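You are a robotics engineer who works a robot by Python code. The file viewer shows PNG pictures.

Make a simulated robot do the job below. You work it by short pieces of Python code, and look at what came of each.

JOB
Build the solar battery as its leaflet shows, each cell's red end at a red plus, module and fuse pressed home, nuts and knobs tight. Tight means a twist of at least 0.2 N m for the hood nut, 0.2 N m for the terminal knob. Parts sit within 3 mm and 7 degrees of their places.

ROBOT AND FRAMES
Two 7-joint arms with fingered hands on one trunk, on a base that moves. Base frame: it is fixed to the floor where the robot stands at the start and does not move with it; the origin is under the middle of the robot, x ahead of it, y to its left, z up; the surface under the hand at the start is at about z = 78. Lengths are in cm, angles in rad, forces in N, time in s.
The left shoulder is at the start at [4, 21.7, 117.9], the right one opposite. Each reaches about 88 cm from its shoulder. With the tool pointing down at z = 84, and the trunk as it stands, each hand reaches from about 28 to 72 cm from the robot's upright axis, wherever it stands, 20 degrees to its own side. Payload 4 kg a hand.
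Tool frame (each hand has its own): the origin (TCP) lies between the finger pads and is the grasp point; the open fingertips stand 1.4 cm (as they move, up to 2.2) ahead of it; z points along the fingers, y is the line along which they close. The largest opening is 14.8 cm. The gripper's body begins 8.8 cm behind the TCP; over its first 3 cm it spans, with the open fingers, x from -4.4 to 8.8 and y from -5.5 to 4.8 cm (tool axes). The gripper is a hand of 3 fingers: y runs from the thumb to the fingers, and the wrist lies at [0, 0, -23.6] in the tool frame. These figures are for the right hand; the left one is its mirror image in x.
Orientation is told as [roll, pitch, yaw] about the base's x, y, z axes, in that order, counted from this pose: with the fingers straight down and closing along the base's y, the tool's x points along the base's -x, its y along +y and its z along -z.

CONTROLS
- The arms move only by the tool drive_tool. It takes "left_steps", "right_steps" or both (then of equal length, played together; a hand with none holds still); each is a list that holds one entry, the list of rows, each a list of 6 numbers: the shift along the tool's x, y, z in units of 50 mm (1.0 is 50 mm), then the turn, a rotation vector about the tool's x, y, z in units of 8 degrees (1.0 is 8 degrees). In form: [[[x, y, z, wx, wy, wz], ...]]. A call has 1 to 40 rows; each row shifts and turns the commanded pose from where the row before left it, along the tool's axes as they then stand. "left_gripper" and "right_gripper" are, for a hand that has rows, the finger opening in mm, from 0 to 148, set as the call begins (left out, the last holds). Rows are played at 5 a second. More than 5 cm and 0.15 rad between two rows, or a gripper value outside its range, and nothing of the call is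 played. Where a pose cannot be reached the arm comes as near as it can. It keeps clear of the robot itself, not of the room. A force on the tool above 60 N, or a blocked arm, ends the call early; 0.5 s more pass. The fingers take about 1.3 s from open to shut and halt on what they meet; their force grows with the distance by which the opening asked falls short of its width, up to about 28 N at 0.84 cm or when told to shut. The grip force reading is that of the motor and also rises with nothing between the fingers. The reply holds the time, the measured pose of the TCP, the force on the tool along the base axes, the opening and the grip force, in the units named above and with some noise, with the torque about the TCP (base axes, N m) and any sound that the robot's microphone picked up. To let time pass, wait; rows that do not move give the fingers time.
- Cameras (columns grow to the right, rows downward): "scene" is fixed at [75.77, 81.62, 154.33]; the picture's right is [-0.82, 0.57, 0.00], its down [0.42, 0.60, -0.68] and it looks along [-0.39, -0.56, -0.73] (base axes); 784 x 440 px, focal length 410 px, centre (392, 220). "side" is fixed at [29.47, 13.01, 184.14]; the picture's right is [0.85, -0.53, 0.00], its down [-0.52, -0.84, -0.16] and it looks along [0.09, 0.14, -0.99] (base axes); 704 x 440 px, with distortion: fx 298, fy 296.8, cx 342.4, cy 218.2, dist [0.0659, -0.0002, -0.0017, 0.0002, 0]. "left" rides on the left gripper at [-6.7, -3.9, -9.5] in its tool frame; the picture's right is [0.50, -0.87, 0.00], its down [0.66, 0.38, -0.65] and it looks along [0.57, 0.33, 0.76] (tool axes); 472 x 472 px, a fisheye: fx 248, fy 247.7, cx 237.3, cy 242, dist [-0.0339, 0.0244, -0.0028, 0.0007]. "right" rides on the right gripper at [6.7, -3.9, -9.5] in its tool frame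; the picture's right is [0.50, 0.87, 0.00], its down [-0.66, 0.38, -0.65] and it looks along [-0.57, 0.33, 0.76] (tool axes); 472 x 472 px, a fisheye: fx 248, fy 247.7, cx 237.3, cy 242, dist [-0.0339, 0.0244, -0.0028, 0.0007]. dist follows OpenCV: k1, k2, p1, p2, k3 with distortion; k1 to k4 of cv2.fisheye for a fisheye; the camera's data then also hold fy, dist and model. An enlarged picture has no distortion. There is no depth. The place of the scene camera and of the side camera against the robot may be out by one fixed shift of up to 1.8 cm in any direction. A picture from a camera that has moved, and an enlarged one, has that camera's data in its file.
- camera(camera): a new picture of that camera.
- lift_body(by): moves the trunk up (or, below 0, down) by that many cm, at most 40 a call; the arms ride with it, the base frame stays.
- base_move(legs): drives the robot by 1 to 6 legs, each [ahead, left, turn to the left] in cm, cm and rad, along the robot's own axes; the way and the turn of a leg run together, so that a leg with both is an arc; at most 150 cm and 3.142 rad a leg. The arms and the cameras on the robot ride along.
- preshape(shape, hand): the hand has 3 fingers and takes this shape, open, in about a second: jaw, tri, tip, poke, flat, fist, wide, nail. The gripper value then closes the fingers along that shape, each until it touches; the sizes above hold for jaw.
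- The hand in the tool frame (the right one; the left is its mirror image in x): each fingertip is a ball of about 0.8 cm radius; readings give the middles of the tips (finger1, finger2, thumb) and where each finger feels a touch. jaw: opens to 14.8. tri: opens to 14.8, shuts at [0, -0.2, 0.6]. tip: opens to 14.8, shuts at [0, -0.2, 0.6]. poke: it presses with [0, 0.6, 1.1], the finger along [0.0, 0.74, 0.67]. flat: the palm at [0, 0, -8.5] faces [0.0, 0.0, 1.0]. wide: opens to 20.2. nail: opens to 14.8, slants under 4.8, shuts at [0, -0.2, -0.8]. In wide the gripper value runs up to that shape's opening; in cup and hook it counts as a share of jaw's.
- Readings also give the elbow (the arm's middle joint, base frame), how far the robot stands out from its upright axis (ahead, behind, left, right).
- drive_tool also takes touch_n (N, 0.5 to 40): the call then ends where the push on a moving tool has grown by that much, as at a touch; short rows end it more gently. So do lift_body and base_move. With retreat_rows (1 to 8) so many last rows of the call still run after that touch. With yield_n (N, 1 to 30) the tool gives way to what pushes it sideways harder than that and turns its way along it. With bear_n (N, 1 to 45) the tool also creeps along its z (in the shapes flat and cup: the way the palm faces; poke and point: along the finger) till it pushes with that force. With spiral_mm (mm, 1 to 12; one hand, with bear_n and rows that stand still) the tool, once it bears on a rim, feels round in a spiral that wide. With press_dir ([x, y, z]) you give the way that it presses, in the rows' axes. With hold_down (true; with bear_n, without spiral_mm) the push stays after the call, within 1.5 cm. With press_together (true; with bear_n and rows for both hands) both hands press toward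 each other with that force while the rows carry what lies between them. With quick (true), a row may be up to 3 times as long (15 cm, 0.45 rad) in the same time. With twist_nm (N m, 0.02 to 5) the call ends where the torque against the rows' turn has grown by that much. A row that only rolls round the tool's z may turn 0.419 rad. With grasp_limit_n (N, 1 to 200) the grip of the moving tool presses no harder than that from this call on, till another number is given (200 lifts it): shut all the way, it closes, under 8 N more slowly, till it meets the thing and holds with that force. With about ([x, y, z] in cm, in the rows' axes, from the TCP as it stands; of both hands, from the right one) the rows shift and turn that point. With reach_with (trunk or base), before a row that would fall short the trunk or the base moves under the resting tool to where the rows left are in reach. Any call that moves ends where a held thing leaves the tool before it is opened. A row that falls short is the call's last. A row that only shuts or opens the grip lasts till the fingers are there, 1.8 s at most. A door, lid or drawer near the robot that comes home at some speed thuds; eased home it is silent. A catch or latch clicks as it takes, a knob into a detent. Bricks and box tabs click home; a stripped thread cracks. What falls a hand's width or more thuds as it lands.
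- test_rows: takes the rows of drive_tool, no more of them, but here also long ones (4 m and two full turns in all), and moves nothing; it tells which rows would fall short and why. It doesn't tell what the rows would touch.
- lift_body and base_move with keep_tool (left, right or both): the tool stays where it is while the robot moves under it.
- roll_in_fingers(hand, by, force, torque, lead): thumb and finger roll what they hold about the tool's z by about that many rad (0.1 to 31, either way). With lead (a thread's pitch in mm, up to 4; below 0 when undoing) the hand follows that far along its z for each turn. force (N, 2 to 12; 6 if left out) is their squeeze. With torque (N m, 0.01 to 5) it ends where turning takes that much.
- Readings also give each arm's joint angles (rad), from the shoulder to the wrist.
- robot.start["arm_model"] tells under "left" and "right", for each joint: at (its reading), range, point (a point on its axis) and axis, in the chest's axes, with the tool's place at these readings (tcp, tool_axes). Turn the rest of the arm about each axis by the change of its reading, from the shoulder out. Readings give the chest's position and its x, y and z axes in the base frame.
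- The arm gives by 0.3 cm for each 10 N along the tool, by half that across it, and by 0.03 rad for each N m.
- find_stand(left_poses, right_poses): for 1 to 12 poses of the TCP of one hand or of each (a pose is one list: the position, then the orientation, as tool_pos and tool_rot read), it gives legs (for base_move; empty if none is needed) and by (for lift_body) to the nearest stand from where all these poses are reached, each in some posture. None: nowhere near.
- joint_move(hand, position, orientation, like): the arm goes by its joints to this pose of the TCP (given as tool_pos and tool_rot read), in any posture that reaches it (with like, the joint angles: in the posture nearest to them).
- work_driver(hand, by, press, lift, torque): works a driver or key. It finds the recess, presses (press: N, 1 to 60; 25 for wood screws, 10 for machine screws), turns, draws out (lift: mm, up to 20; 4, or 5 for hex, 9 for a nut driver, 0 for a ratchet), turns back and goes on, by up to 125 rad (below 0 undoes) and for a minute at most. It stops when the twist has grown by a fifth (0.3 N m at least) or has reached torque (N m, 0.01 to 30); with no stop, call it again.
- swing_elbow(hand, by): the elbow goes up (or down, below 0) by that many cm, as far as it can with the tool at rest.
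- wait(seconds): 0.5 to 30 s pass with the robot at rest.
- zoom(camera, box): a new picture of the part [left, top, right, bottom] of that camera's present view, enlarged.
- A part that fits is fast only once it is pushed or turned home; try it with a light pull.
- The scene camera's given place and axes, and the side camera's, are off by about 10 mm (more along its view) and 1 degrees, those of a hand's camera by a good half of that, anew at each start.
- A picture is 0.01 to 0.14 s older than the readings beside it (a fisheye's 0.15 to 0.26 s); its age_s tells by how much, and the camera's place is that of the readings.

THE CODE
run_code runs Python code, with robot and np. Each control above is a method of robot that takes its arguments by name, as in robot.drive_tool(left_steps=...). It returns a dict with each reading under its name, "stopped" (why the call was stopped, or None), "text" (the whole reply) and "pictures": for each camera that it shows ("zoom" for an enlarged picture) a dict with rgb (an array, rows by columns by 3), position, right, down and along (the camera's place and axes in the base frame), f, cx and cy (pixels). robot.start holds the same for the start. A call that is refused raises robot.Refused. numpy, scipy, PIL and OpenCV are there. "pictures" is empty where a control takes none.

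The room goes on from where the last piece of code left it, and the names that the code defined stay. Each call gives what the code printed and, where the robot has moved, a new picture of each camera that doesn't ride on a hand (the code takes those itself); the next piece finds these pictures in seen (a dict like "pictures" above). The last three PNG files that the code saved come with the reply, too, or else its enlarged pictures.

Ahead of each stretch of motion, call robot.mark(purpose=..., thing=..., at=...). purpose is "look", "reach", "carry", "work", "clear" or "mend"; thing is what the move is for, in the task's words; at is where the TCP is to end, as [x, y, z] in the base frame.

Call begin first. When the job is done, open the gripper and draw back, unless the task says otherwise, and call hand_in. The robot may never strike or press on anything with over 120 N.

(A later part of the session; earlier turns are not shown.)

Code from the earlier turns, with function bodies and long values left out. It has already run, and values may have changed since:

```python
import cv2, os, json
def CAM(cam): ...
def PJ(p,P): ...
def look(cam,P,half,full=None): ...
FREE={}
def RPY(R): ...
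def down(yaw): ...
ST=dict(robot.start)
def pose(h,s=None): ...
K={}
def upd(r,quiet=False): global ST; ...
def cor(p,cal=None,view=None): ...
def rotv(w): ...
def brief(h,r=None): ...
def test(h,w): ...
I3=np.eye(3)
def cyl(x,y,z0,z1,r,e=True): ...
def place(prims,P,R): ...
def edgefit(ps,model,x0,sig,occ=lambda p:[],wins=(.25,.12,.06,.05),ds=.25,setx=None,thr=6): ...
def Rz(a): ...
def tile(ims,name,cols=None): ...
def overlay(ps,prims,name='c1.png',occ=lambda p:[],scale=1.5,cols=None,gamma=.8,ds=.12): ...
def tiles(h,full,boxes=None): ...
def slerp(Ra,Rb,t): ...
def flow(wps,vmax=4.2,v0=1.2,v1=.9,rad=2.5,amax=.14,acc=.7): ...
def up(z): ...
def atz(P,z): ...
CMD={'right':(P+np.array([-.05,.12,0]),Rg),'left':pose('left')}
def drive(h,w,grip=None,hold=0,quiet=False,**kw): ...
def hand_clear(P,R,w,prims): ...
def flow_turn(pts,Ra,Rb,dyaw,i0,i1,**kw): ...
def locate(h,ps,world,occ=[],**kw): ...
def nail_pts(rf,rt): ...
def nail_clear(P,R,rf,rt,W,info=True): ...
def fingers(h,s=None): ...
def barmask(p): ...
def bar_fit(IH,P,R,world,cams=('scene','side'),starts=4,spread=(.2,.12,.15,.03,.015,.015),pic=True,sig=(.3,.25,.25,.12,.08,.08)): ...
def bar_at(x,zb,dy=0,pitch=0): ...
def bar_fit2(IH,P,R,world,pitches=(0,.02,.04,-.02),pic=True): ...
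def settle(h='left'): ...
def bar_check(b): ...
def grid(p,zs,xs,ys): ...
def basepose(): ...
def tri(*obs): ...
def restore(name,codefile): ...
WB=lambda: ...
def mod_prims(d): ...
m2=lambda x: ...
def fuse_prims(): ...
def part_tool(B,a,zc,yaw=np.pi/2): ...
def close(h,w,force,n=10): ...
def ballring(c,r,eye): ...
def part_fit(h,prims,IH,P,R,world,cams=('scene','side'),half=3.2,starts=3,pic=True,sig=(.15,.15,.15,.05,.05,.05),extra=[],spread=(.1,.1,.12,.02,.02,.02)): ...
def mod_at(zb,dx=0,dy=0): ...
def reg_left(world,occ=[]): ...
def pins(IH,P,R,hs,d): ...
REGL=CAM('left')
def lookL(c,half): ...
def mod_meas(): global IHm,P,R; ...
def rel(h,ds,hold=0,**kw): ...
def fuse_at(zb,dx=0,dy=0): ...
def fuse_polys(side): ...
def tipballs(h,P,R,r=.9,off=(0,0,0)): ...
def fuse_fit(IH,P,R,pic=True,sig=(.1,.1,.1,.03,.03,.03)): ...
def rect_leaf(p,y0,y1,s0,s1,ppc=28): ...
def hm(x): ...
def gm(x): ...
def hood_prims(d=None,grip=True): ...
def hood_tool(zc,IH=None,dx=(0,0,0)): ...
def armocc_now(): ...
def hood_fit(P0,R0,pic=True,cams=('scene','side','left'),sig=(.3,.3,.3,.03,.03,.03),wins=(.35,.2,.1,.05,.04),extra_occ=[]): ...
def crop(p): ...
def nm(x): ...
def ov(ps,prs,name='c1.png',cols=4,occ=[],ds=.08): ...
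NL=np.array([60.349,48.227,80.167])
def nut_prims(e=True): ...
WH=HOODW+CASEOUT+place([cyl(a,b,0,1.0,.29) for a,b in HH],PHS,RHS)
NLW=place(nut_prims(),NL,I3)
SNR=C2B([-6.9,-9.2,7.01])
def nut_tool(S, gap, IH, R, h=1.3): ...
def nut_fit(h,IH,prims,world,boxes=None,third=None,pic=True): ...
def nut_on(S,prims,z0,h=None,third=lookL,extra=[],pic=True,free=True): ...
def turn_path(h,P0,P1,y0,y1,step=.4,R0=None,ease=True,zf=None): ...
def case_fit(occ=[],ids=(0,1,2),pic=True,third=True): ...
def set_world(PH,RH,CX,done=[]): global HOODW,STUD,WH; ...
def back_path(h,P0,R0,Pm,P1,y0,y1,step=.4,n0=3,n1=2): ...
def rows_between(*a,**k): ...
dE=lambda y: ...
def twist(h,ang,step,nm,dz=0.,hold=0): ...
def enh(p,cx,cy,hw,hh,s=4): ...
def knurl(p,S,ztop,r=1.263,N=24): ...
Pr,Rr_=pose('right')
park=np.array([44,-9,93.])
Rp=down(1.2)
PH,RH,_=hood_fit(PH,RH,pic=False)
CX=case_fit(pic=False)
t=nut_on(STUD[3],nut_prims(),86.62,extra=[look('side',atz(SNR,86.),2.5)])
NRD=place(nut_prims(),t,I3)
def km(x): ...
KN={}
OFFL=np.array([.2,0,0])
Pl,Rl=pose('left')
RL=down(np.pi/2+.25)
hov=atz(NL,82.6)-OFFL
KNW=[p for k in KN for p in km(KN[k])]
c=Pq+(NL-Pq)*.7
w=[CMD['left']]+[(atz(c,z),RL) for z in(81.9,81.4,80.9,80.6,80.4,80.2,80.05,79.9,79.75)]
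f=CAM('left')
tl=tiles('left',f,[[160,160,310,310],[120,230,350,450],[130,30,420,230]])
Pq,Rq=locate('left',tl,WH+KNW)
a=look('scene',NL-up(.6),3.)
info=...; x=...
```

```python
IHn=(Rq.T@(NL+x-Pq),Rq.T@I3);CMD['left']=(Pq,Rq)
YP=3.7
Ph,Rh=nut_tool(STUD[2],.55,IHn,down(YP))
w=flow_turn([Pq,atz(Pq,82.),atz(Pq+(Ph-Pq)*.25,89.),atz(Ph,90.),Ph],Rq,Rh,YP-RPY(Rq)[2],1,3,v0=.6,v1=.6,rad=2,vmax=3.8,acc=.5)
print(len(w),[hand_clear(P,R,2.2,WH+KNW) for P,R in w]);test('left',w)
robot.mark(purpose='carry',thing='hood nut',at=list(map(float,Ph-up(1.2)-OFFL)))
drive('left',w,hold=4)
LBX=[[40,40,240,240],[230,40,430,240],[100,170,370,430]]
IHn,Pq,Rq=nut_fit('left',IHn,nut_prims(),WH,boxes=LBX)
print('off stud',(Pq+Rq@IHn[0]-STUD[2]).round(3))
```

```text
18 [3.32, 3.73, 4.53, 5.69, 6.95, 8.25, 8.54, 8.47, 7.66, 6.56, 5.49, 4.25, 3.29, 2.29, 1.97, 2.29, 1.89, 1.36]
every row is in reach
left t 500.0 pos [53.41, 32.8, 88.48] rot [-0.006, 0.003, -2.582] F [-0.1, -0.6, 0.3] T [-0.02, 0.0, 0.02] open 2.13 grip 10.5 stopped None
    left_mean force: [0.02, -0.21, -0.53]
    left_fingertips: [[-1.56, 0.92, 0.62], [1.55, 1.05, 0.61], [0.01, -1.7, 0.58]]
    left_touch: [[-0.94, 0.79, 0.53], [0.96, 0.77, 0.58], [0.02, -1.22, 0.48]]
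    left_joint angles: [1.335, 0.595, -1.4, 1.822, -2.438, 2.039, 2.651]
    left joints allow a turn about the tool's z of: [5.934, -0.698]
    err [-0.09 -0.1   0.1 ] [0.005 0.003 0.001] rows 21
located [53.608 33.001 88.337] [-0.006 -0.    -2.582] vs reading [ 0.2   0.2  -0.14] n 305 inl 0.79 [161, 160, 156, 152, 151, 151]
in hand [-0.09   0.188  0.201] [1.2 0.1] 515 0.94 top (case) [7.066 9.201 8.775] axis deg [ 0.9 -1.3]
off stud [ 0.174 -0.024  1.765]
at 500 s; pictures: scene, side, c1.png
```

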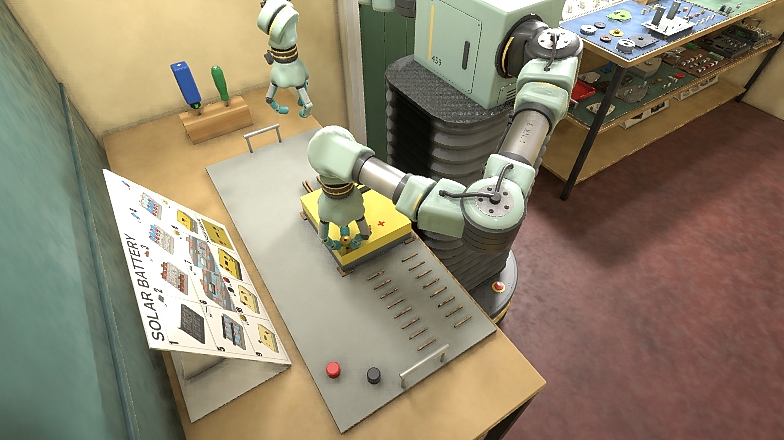

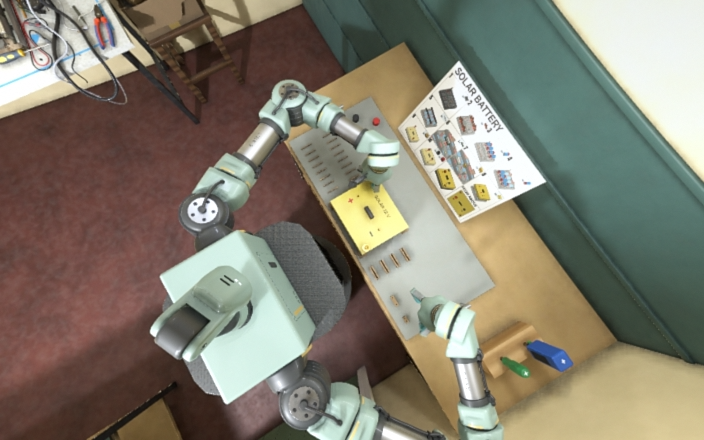

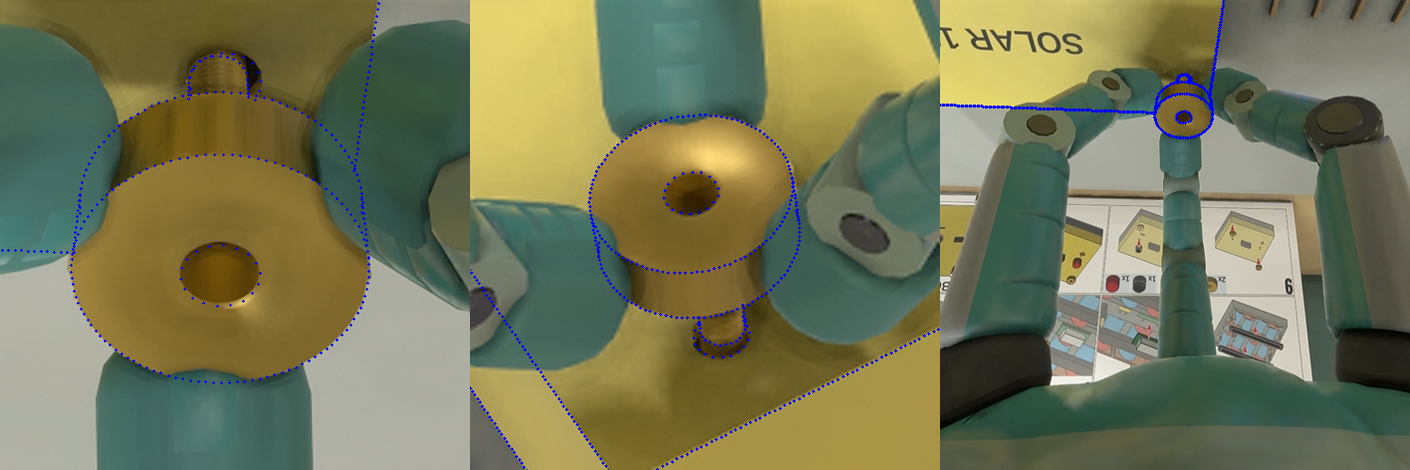

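```python
CMD['left']=(Pq,Rq)
IHs=(IHn[0],slerp(IHn[1],down(YP).T@Rz(YP-RPY(RL)[2]),.5)) if False else IHn
ax=Rq@IHn[1][:,2];Rt=rotv(np.cross(ax,[0,0,1.])*.5)@Rq
def nt(g,S):return (S+up(g+1.3)-Rt@IHn[0],Rt)
w=[CMD['left']]+[nt(g,STUD[2]) for g in(.38,.25,.12,0,-.15,-.3,-.45,-.6,-.75,-.9)]
drive('left',w,hold=1,touch_n=2.5)
IHn,Pq,Rq=nut_fit('left',IHn,nut_prims(),WH,boxes=LBX)
print('off stud',(Pq+Rq@IHn[0]-STUD[2]).round(3))
```

```text
left t 502.0 pos [53.24, 32.86, 88.0] rot [0.01, 0.008, -2.574] F [0.0, 0.4, 1.1] T [-0.02, -0.02, -0.01] open 2.09 grip 9.7 stopped stopped in row 8 (left hand): the force on the tool changed by as much as was asked; the commanded pose now lies on the row's line, as far along as the tool got
    left_fingertips: [[-1.56, 0.92, 0.62], [1.55, 1.05, 0.61], [-0.07, -1.8, 0.47]]
    left_touch: [[-0.97, 0.73, 0.51], [1.12, 0.85, 0.6], [0.01, -1.19, 0.49]]
    left_joint angles: [1.314, 0.609, -1.391, 1.84, -2.452, 2.021, 2.67]
    left joints allow a turn about the tool's z of: [5.934, -0.698]
    stopped in row 8 (left hand): the force on the tool changed by as much as was asked; the commanded pose now lies on the row's line, as far along as the tool got
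    err [-0.19 -0.17 -0.  ] [ 0.002 -0.007  0.008] rows 11
located [53.381 33.199 87.854] [ 0.008  0.007 -2.574] vs reading [ 0.14  0.34 -0.15] n 275 inl 0.84 [144, 138, 137, 132, 126, 116]
in hand [-0.042  0.17   0.216] [-0.9 -0.4] 551 0.91 top (case) [6.867 9.433 8.28 ] axis deg [0.  0.1]
off stud [-0.018  0.213  1.27 ]
at 502 s; pictures: scene, side, c1.png
```

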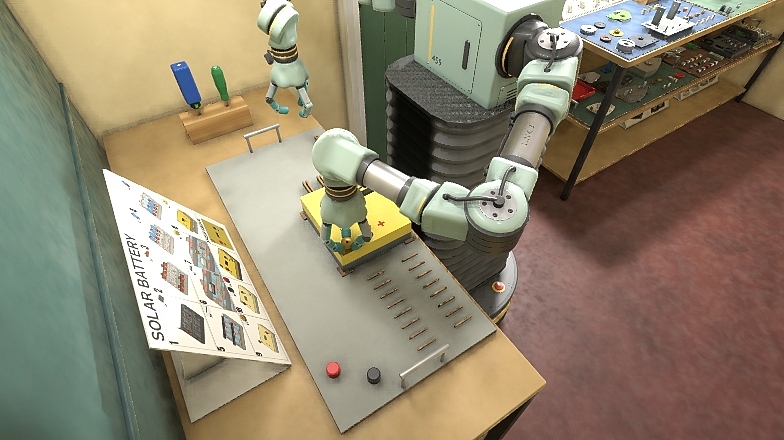

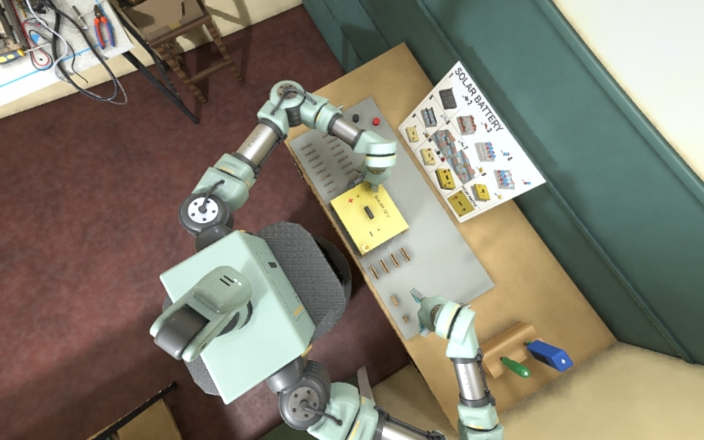

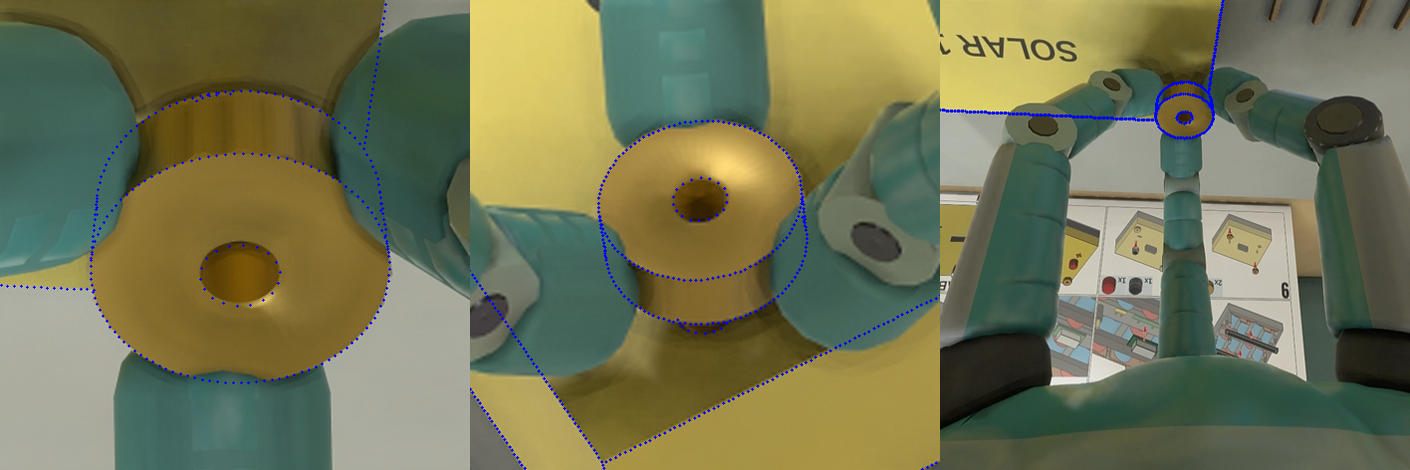

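```python
r=rel('left',[[.005,-.07,0]]*3,hold=8,bear_n=2.5)
IHn,Pq,Rq=nut_fit('left',IHn,nut_prims(),WH,boxes=LBX)
print('off stud',(Pq+Rq@IHn[0]-STUD[2]).round(3))
```

```text
left t 504.3 pos [53.31, 32.58, 87.32] rot [0.01, 0.008, -2.572] F [-0.8, 0.7, 2.2] T [-0.02, 0.0, 0.04] open 2.1 grip 9.4 stopped None
    left_mean force: [-0.17, 0.18, -0.08]
    left_fingertips: [[-1.56, 0.92, 0.62], [1.48, 0.96, 0.6], [-0.03, -1.84, 0.62]]
    left_touch: [[-1.06, 0.72, 0.61], [1.12, 0.76, 0.62], [0.03, -1.19, 0.64]]
    left_joint angles: [1.3, 0.6, -1.393, 1.833, -2.461, 2.009, 2.676]
    left joints allow a turn about the tool's z of: [5.934, -0.524]
located [53.432 32.959 87.179] [ 0.007  0.006 -2.574] vs reading [ 0.12  0.38 -0.14] n 273 inl 0.82 [140, 140, 139, 132, 124, 122]
in hand [-0.054  0.15   0.225] [ 0.4 -0.2] 532 0.9 top (case) [6.903 9.206 7.595] axis deg [ 0.5 -0.1]
off stud [ 0.012 -0.015  0.585]
at 504 s; pictures: scene, side, c1.png
```

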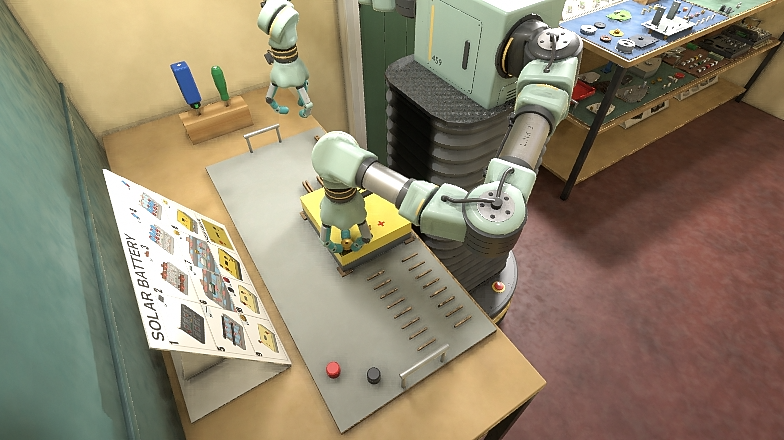

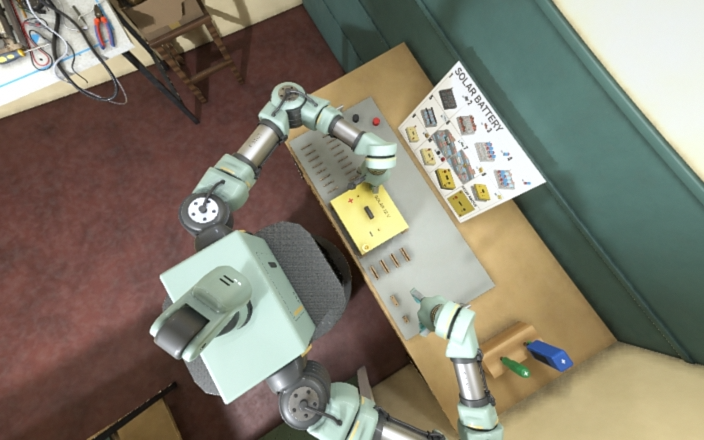

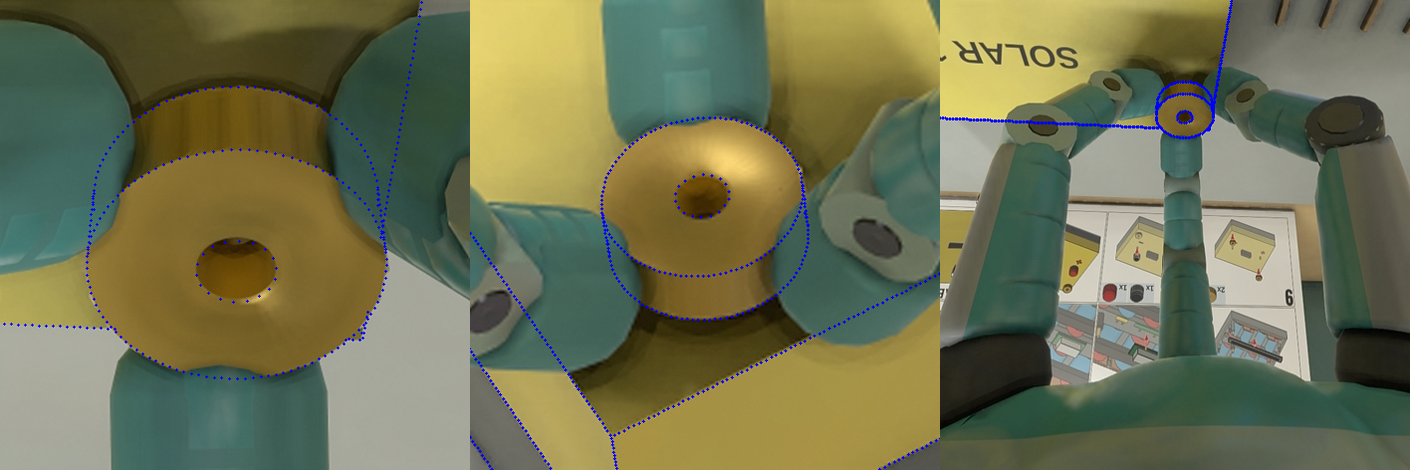

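```python
def ramp(ang,top=.38):
    s=np.sign(ang);ang=abs(ang);n=max(0,int(np.ceil((ang-.8)/top)));d=[.14,.27]+[top]*n+[.27,.14];d=np.array(d)*ang/sum(d);return s*d
def roll_rows(d):return [[0.,0.,0.,0.,0.,float(a/np.radians(8))] for a in d]
robot.mark(purpose='work',thing='hood nut',at=[53.3,32.6,87.0])
rows=roll_rows(ramp(5.3))+[[0.]*6]*2
print(robot.test_rows(left_steps=[rows])['text'].split('\n')[0])
try:
    r=upd(robot.drive_tool(left_steps=[rows],twist_nm=.15,about=[-.05,.13,0.]),True)
except robot.Refused as e:
    print('refused',e);r=upd(robot.drive_tool(left_steps=[rows],twist_nm=.15),True)
brief('left')
IHn,Pq,Rq=nut_fit('left',IHn,nut_prims(),WH,boxes=LBX)
print('off stud',(Pq+Rq@IHn[0]-STUD[2]).round(3))
```

```text
every row is in reach
left t 508.1 pos [53.29, 32.61, 87.12] rot [0.008, -0.006, -1.599] F [1.8, 2.5, 1.6] T [0.0, -0.02, 0.06] open 2.02 grip 9.6 stopped None
    left_mean force: [0.42, 2.61, 1.47]
    left_fingertips: [[-1.55, 1.09, 0.6], [1.52, 1.09, 0.59], [-0.06, -1.75, 0.64]]
    left_touch: [[-1.07, 0.79, 0.57], [1.01, 0.77, 0.58], [-0.02, -1.2, 0.65]]
    left_joint angles: [1.778, 0.529, -2.096, 1.831, -1.871, 1.311, -2.295]
    left joints allow a turn about the tool's z of: [0.698, -5.934]
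located [53.243 32.867 87.048] [ 0.008 -0.011 -1.582] vs reading [-0.05  0.26 -0.07] n 215 inl 0.95 [77, 77, 75, 74, 74, 72]
in hand [-0.069  0.231  0.182] [-0.   1.3] 440 0.9 top (case) [6.909 9.195 7.509] axis deg [ 0.3 -0. ]
off stud [ 0.017 -0.026  0.499]
at 508 s; pictures: scene, side, c1.png
```

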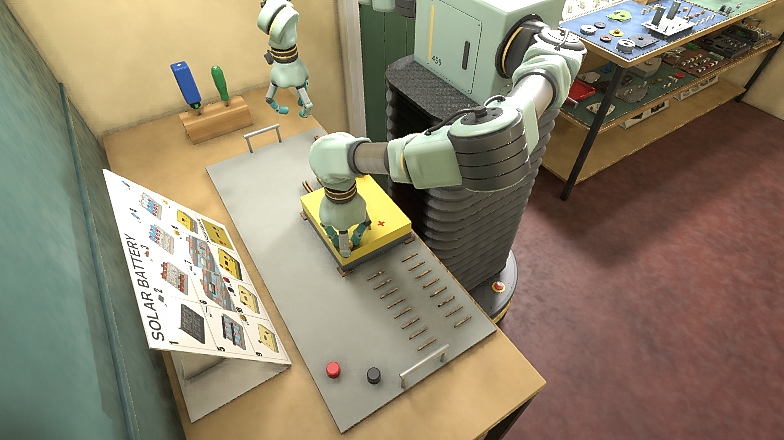

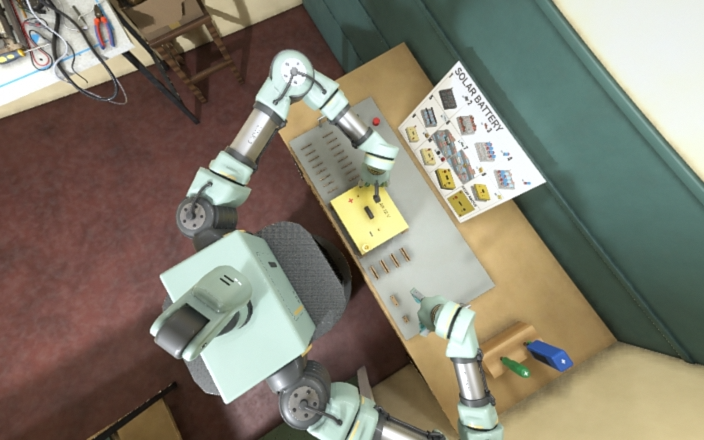

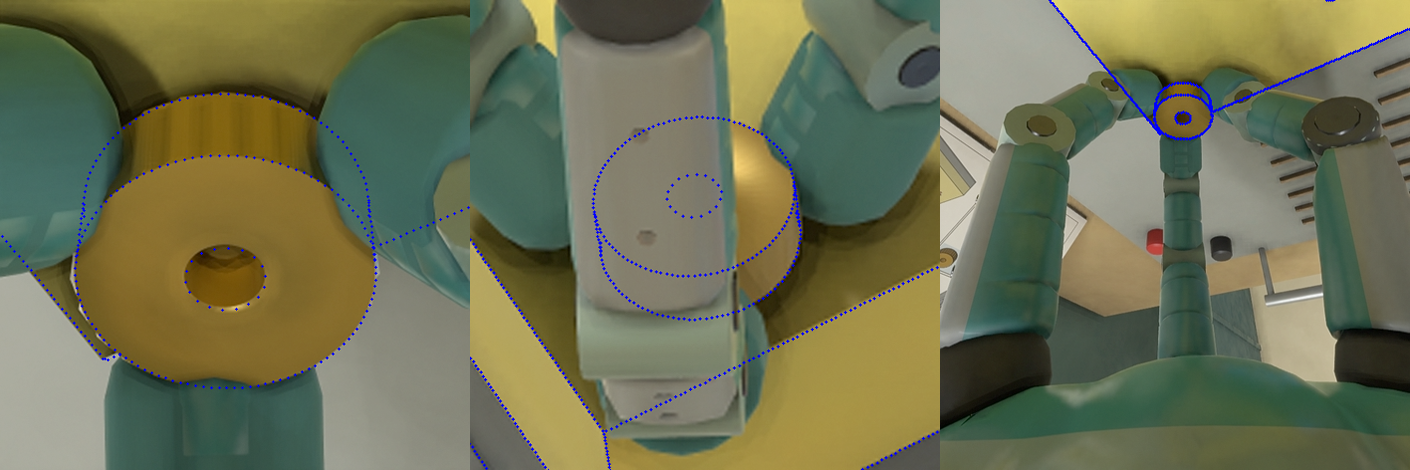

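```python
Z6=[0.]*6
def stroke(h,back,fwd,about,opening=36,force=10,nm=.15,dz=0.,shift=None,top=.38):
    rows=[Z6]+roll_rows(ramp(-back,.4))
    if dz or shift is not None:
        rows[-1][2]=dz/5
        if shift is not None:
            Rend=Rz(back)@pose(h)[1];s=Rend.T@np.array([shift[0],shift[1],0.])/5;rows[-1][0],rows[-1][1]=float(s[0]),float(s[1])
    r=upd(robot.drive_tool(**{h+'_steps':[rows],h+'_gripper':float(opening)},about=about),True)
    print('  back',ST['time_s'],ST[h+'_tool_pos'],ST[h+'_tool_rot'],ST[h+'_force'],ST[h+'_opening'],ST[h+'_touch'] if h+'_touch' in r else '',r['stopped'])
    if r['stopped']:return False
    r=upd(robot.drive_tool(**{h+'_steps':[[Z6]*2],h+'_gripper':0.},grasp_limit_n=force),True)
    print('  grip',ST['time_s'],ST[h+'_force'],ST[h+'_opening'],ST[h+'_finger_force'],r.get(h+'_touch'))
    if fwd:
        y0=ST[h+'_tool_rot'][2]
        r=upd(robot.drive_tool(**{h+'_steps':[roll_rows(ramp(fwd,top))]},twist_nm=nm,about=about),True)
        print('  turn',ST['time_s'],round((y0-ST[h+'_tool_rot'][2])%(2*np.pi),2),ST[h+'_tool_pos'],'F',ST[h+'_force'],'T',ST[h+'_wrist_torque'],r['stopped'],[l for l in r['text'].split('\n') if 'heard' in l])
    return not r['stopped']
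AB=[-.05,.13,0.]
ok=stroke('left',5.4,5.5,AB)
if ok:ok=stroke('left',5.5,5.5,AB)
settle();brief('left')
IHn,Pq,Rq=nut_fit('left',IHn,nut_prims(),WH,boxes=LBX)
print('off stud',(Pq+Rq@IHn[0]-STUD[2]).round(3))
```

```text
back 513.0 [53.36, 32.79, 87.1] [0.008, 0.006, -2.48] [0.3, 0.0, 0.5] 3.56  None
  grip 514.4 [0.0, -0.7, -0.1] 2.19 7.2 [[-1.1, 0.71, 0.54], [1.24, 0.66, 0.55], [-0.09, -1.21, 0.65]]
  turn 518.5 5.5 [53.19, 32.64, 86.88] F [1.0, -0.7, 0.6] T [-0.01, 0.02, 0.06] None []
  back 523.2 [53.24, 32.77, 87.03] [0.011, 0.005, -2.478] [0.6, -0.2, -0.2] 3.54  None
  grip 524.3 [-0.5, -1.4, -0.2] 2.23 9.5 [[-1.05, 0.7, 0.51], [1.18, 0.81, 0.53], [0.05, -1.28, 0.43]]
  turn 528.3 5.5 [53.21, 32.46, 86.86] F [-0.2, 0.9, -0.1] T [0.0, 0.0, 0.03] None []
left t 528.8 pos [53.21, 32.46, 86.87] rot [0.009, -0.007, -1.696] F [-0.8, -0.7, 0.3] T [-0.01, 0.01, 0.01] open 2.18 grip 9.9 stopped None
    left_mean force: [-0.48, -0.03, -0.06]
    left_fingertips: [[-1.59, 0.96, 0.57], [1.6, 1.04, 0.61], [0.05, -1.75, 0.51]]
    left_touch: [[-1.09, 0.7, 0.55], [1.2, 0.86, 0.61], [0.07, -1.23, 0.47]]
    left_joint angles: [1.789, 0.524, -2.11, 1.834, -1.861, 1.297, -2.381]
located [53.225 32.853 86.856] [ 0.008 -0.006 -1.693] vs reading [ 0.02  0.39 -0.01] n 238 inl 0.89 [127, 126, 126, 124, 123, 122]
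in hand [-0.038  0.239  0.123] [ 0.1 -0.5] 482 0.87 top (case) [6.894 9.187 7.376] axis deg [0.5 0.1]
off stud [ 0.002 -0.033  0.366]
at 529 s; pictures: scene, side, c1.png
```

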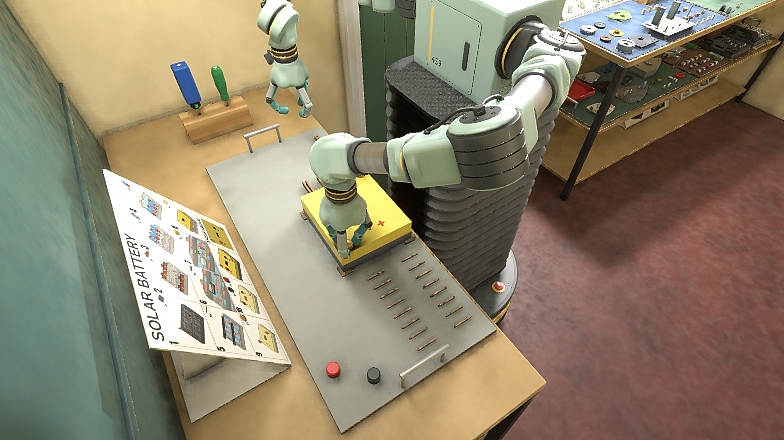

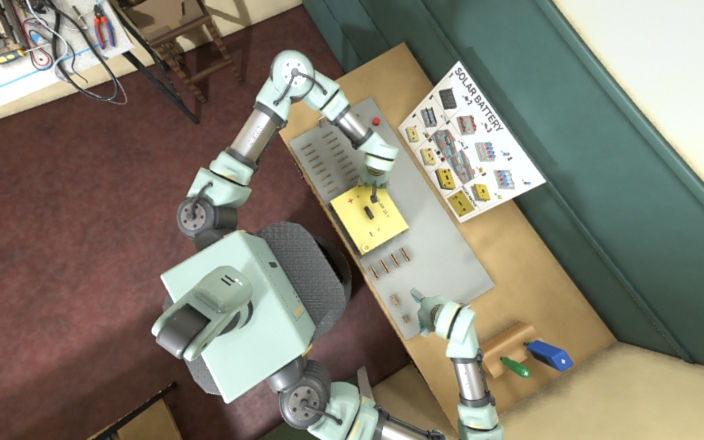

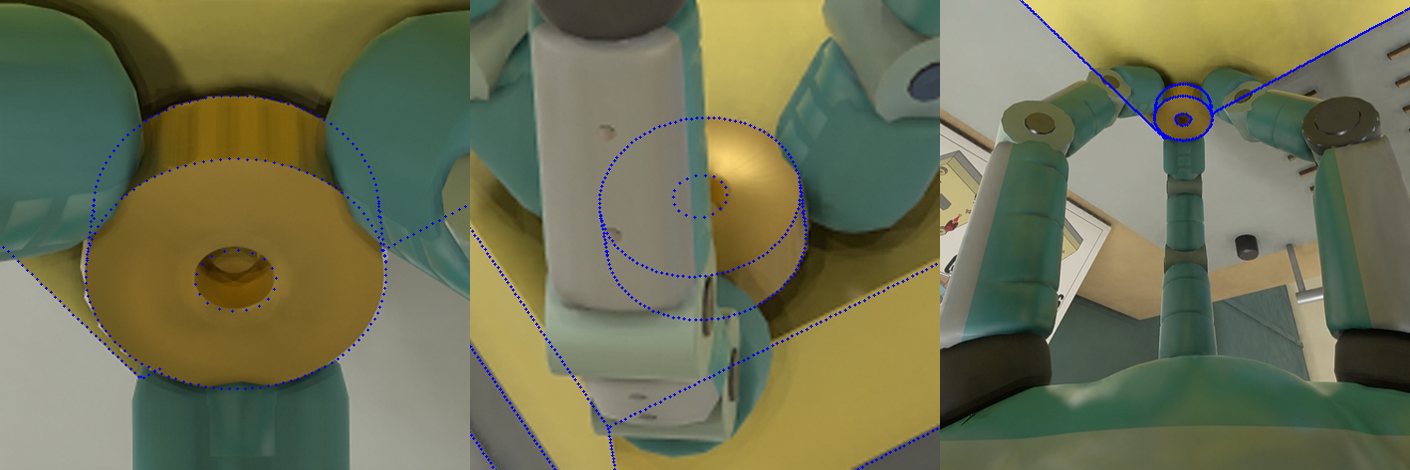

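```python
ok=stroke('left',5.5,5.5,AB,dz=-.06,nm=.13)
settle();brief('left')
IHn,Pq,Rq=nut_fit('left',IHn,nut_prims(),WH,boxes=LBX)
print('off stud',(Pq+Rq@IHn[0]-STUD[2]).round(3))
```

```text
back 533.7 [53.49, 32.7, 87.01] [0.008, 0.004, -2.477] [0.7, 0.1, 0.6] 3.61  None
  grip 535.3 [0.2, -0.8, -0.2] 2.26 6.3 [[-1.07, 0.61, 0.59], [1.08, 0.58, 0.5], [-0.16, -1.2, 0.53]]
  turn 539.3 5.5 [53.22, 32.59, 87.03] F [3.1, 2.0, 0.2] T [0.02, -0.03, 0.05] None []
left t 539.8 pos [53.21, 32.59, 87.03] rot [0.009, -0.002, -1.7] F [3.2, 2.2, -0.2] T [0.0, -0.02, 0.03] open 2.07 grip 10.2 stopped None
    left_mean force: [3.23, 1.54, -0.23]
    left_fingertips: [[-1.56, 0.87, 0.59], [1.55, 0.92, 0.59], [0.04, -1.71, 0.51]]
    left_touch: [[-1.08, 0.69, 0.61], [1.24, 0.71, 0.54], [-0.01, -1.17, 0.66]]
    left_joint angles: [1.791, 0.518, -2.122, 1.838, -1.862, 1.285, -2.375]
located [53.254 32.898 86.922] [ 0.01  -0.003 -1.7  ] vs reading [ 0.04  0.31 -0.11] n 244 inl 0.87 [129, 129, 127, 126, 126, 123]
in hand [-0.09   0.218  0.277] [ 0.5 -0.3] 426 0.9 top (case) [6.896 9.181 7.288] axis deg [0.8 0.2]
off stud [ 0.004 -0.039  0.278]
at 540 s; pictures: scene, side, c1.png
```

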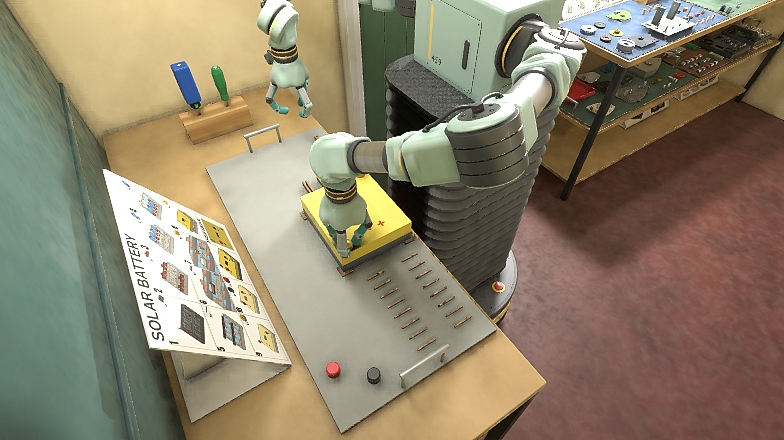

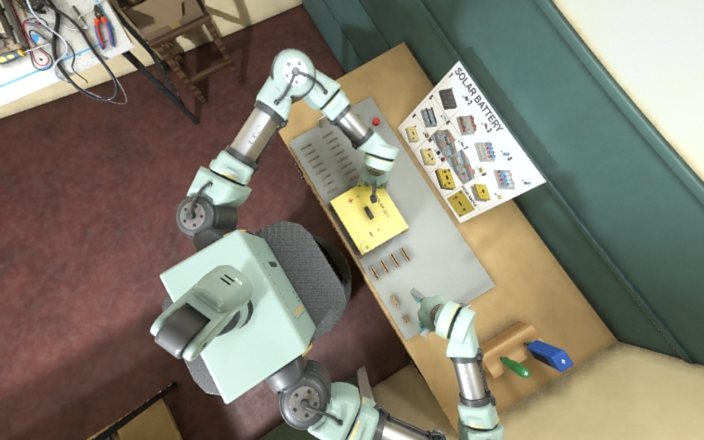

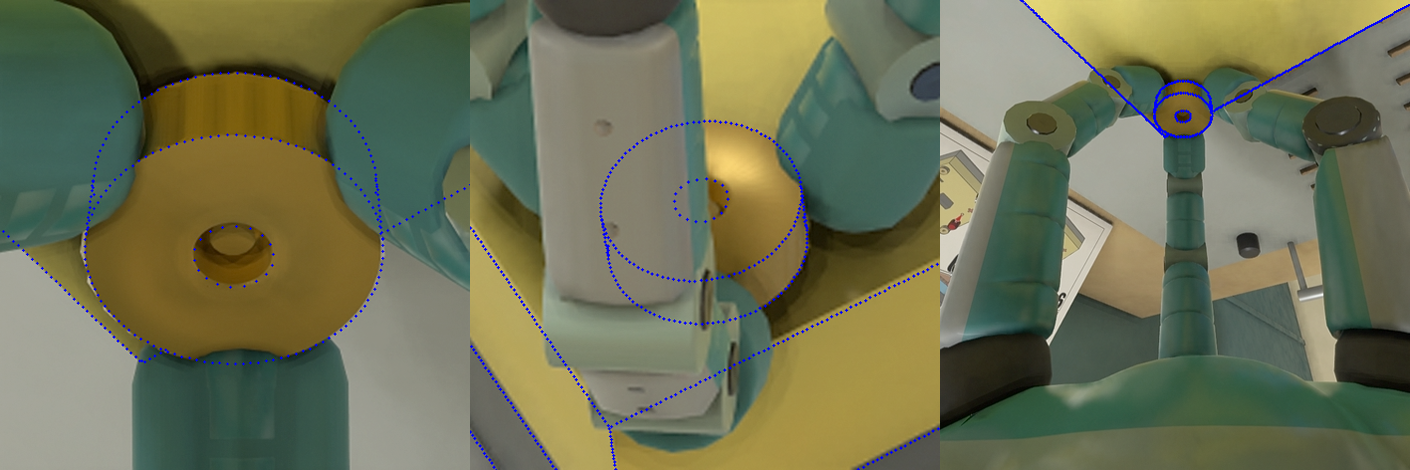

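```python
ok=stroke('left',5.3,0,AB,force=24,shift=(.03,.0))
for i in range(3):
    if ST['left_finger_force']>20:break
    settle()
def twist(h,ang,step,nm,about=None):
    n=min(40,int(np.ceil(ang/step)));rows=roll_rows([ang/n]*n)
    y0=ST[h+'_tool_rot'][2];kw={'about':about} if about else {}
    r=upd(robot.drive_tool(**{h+'_steps':[rows]},twist_nm=nm,**kw),True);brief(h)
    print('turned',round((y0-ST[h+'_tool_rot'][2])%(2*np.pi),2));return r
r=twist('left',4.8,.12,.35,AB)
IHn,Pq,Rq=nut_fit('left',IHn,nut_prims(),WH,boxes=LBX)
print('off stud',(Pq+Rq@IHn[0]-STUD[2]).round(3))
```

```text
back 544.7 [53.37, 32.64, 87.1] [0.009, 0.008, -2.674] [0.6, 0.6, 0.2] 3.66  None
  grip 546.0 [-0.4, 0.0, 0.7] 2.18 16.6 [[-1.07, 0.55, 0.6], [1.11, 0.59, 0.51], [0.02, -1.25, 0.51]]
left t 556.2 pos [53.38, 32.55, 86.97] rot [0.007, -0.009, -1.192] F [1.8, 0.5, 0.3] T [0.04, -0.05, 0.18] open 2.19 grip 24.1 stopped None
    left_fingertips: [[-1.4, 1.09, 0.55], [1.67, 0.85, 0.47], [0.01, -1.76, 0.51]]
    left_touch: [[-1.05, 0.73, 0.54], [1.17, 0.63, 0.49], [0.12, -1.22, 0.43]]
    left_joint angles: [1.77, 0.536, -2.068, 1.836, -1.89, 1.342, -1.894]
    left joints allow a turn about the tool's z of: [1.047, -5.585]
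turned 4.8
located [53.272 32.74  86.996] [ 0.008 -0.015 -1.183] vs reading [-0.11  0.19  0.03] n 236 inl 0.84 [112, 112, 111, 108, 108, 108]
in hand [-0.041  0.215  0.41 ] [-1.   0.7] 420 0.93 top (case) [6.927 9.181 7.229] axis deg [-0.2  0.3]
off stud [ 0.035 -0.04   0.219]
at 556 s; pictures: scene, side, c1.png
```

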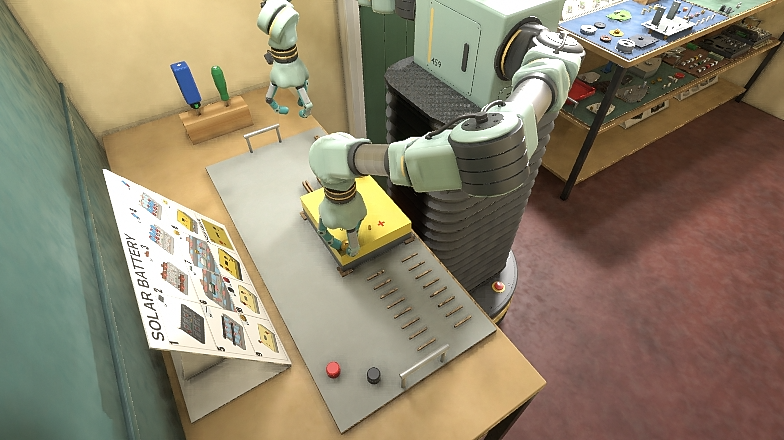

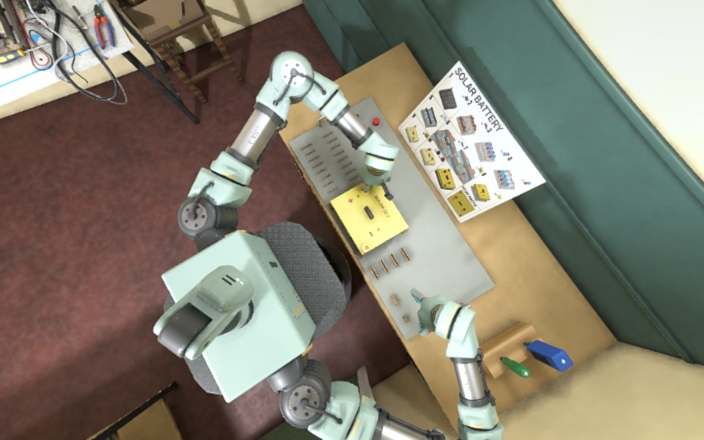

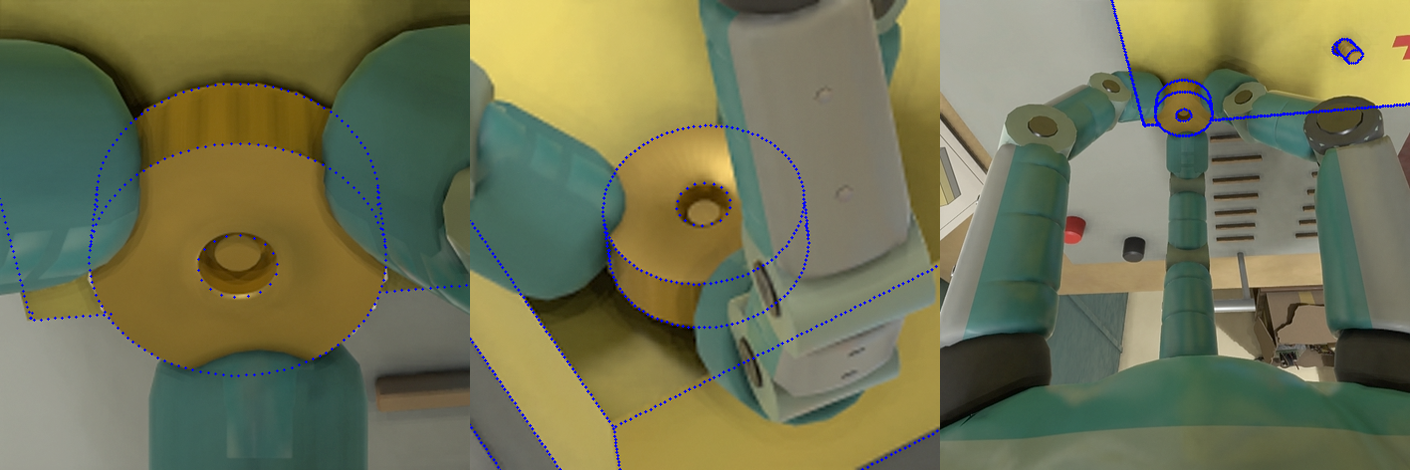

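```python
def kn_pic(h,S,zt):
    f=CAM(h);tl=tiles(h,f,LBX);P,R=locate(h,tl,WH,occ=place(nut_prims(),atz(S,zt),I3));p=look(h,atz(S,zt-.5),1.7,f)
    x,info=edgefit([p],lambda x:place(nut_prims(),atz(S,zt)+x,I3),[0,0,0],[.1,.1,.02],wins=(.12,.06,.04),ds=.04)
    print('knurl',knurl(p,S+x,zt+x[2]),'yaw',round(RPY(R)[2],3));return p
b4=kn_pic('left',STUD[2],86.6)
r=twist('left',.85,.085,.17,AB)
af=kn_pic('left',STUD[2],86.6)
tile([b4['rgb'],af['rgb']],'c1.png')
```

```text
located [53.271 32.74  86.999] [ 0.008 -0.015 -1.183] vs reading [-0.11  0.19  0.03] n 235 inl 0.87 [115, 112, 112, 109, 108, 107]
knurl (0.001, 3.29) yaw -1.183
left t 558.2 pos [53.37, 32.6, 86.96] rot [0.006, -0.007, -1.641] F [0.7, 0.2, 0.1] T [0.0, 0.01, 0.38] open 2.19 grip 24.1 stopped stopped in row 7 (left hand): the torque grew by the amount asked; the commanded pose is now the measured one
    left_fingertips: [[-1.42, 1.02, 0.47], [1.67, 0.85, 0.47], [0.01, -1.76, 0.51]]
    left_touch: [[-1.16, 0.74, 0.5], [1.19, 0.66, 0.45], [0.04, -1.22, 0.49]]
    left_joint angles: [1.792, 0.524, -2.107, 1.829, -1.854, 1.307, -2.339]
    left joints allow a turn about the tool's z of: [0.698, -5.934]
    stopped in row 7 (left hand): the torque grew by the amount asked; the commanded pose is now the measured one
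turned 0.45
located [53.263 32.905 86.951] [ 0.006 -0.003 -1.656] vs reading [-0.11  0.31 -0.01] n 229 inl 0.89 [103, 103, 102, 100, 99, 97]
knurl (-0.12, 3.04) yaw -1.656
at 558 s; pictures: scene, side, c1.png
```

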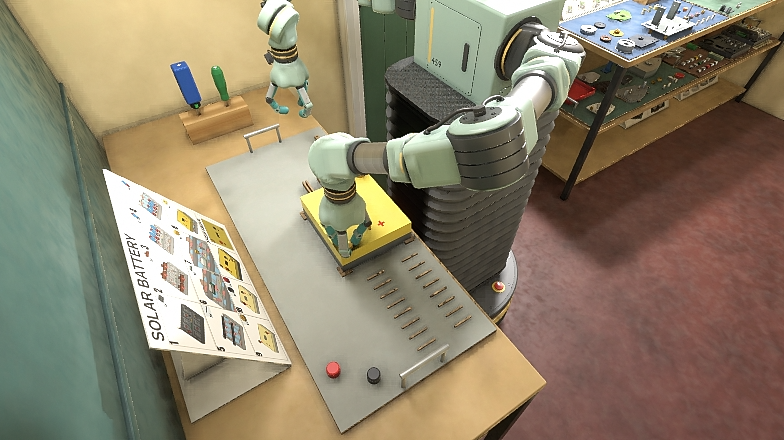

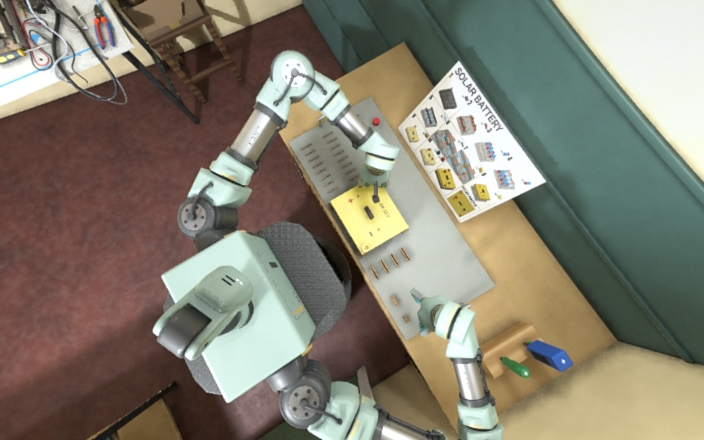

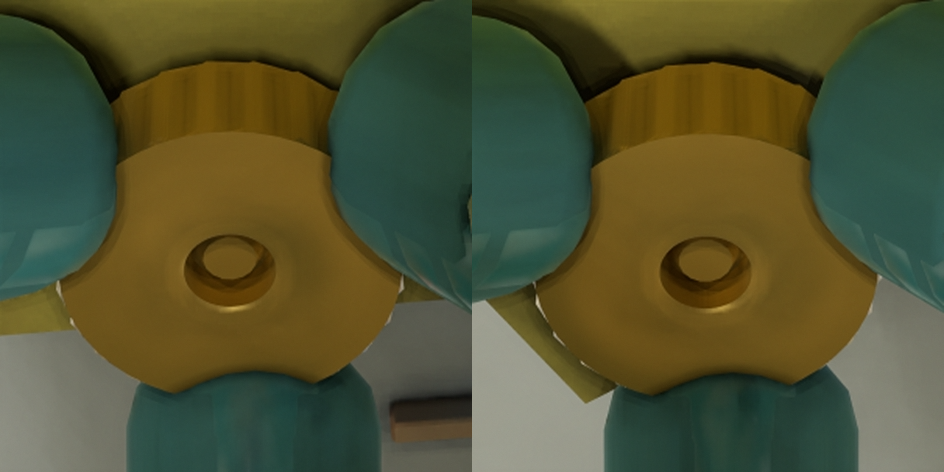

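```python
Pq,Rq=locate('left',tiles('left',CAM('left'),LBX),WH,occ=place(nut_prims(),atz(STUD[2],86.6),I3))
def plane_view(p,P,R,u,off=0.,ppc=70):
    """the finger's plane (radial u, tool z), shifted sideways by off"""
    u=np.array(u,float);s=np.cross([0,0,1.],u);rr=np.arange(-1,8,1/ppc);zz=np.arange(-6,2.2,1/ppc);A,B=np.meshgrid(rr,zz)
    X=P+(A[...,None]*u+B[...,None]*np.array([0,0,1.])+off*s)@R.T;uv=PJ(p,X.reshape(-1,3)).reshape(*A.shape,2).astype(np.float32)
    a=cv2.remap(p['rgb'],uv[...,0],uv[...,1],cv2.INTER_CUBIC)
    for g in range(-1,8):cv2.line(a,(int((g+1)*ppc),0),(int((g+1)*ppc),a.shape[0]),(255,0,0) if g==0 else (255,255,255),1)
    for g in range(-6,3):cv2.line(a,(0,int((g+6)*ppc)),(a.shape[1],int((g+6)*ppc)),(255,0,0) if g==0 else (255,255,255),1)
    v=R.T@(cor(p)['position']-P);v/=np.linalg.norm(v);print('view . side',round(float(v@s),2));return a
fr=CAM('right');pr_=look('right',Pq+up(2),7,fr);psn=look('scene',Pq+up(2),6)
U=[(-.866,.5,0),(.866,.5,0),(0,-1,0)]
tile([plane_view(pr_,Pq,Rq,u) for u in U]+[plane_view(psn,Pq,Rq,u) for u in U],'c1.png',3)
overlay([pr_,psn],[],name='c2.png',scale=1.4)
```

```text
located [53.259 32.906 86.952] [ 0.006 -0.003 -1.656] vs reading [-0.11  0.31 -0.01] n 229 inl 0.93 [103, 102, 102, 102, 97, 92]
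view . side 0.54
view . side 0.42
view . side -0.96
view . side -0.48
view . side -0.11
view . side 0.59
at 558 s; pictures: c1.png, c2.png
```

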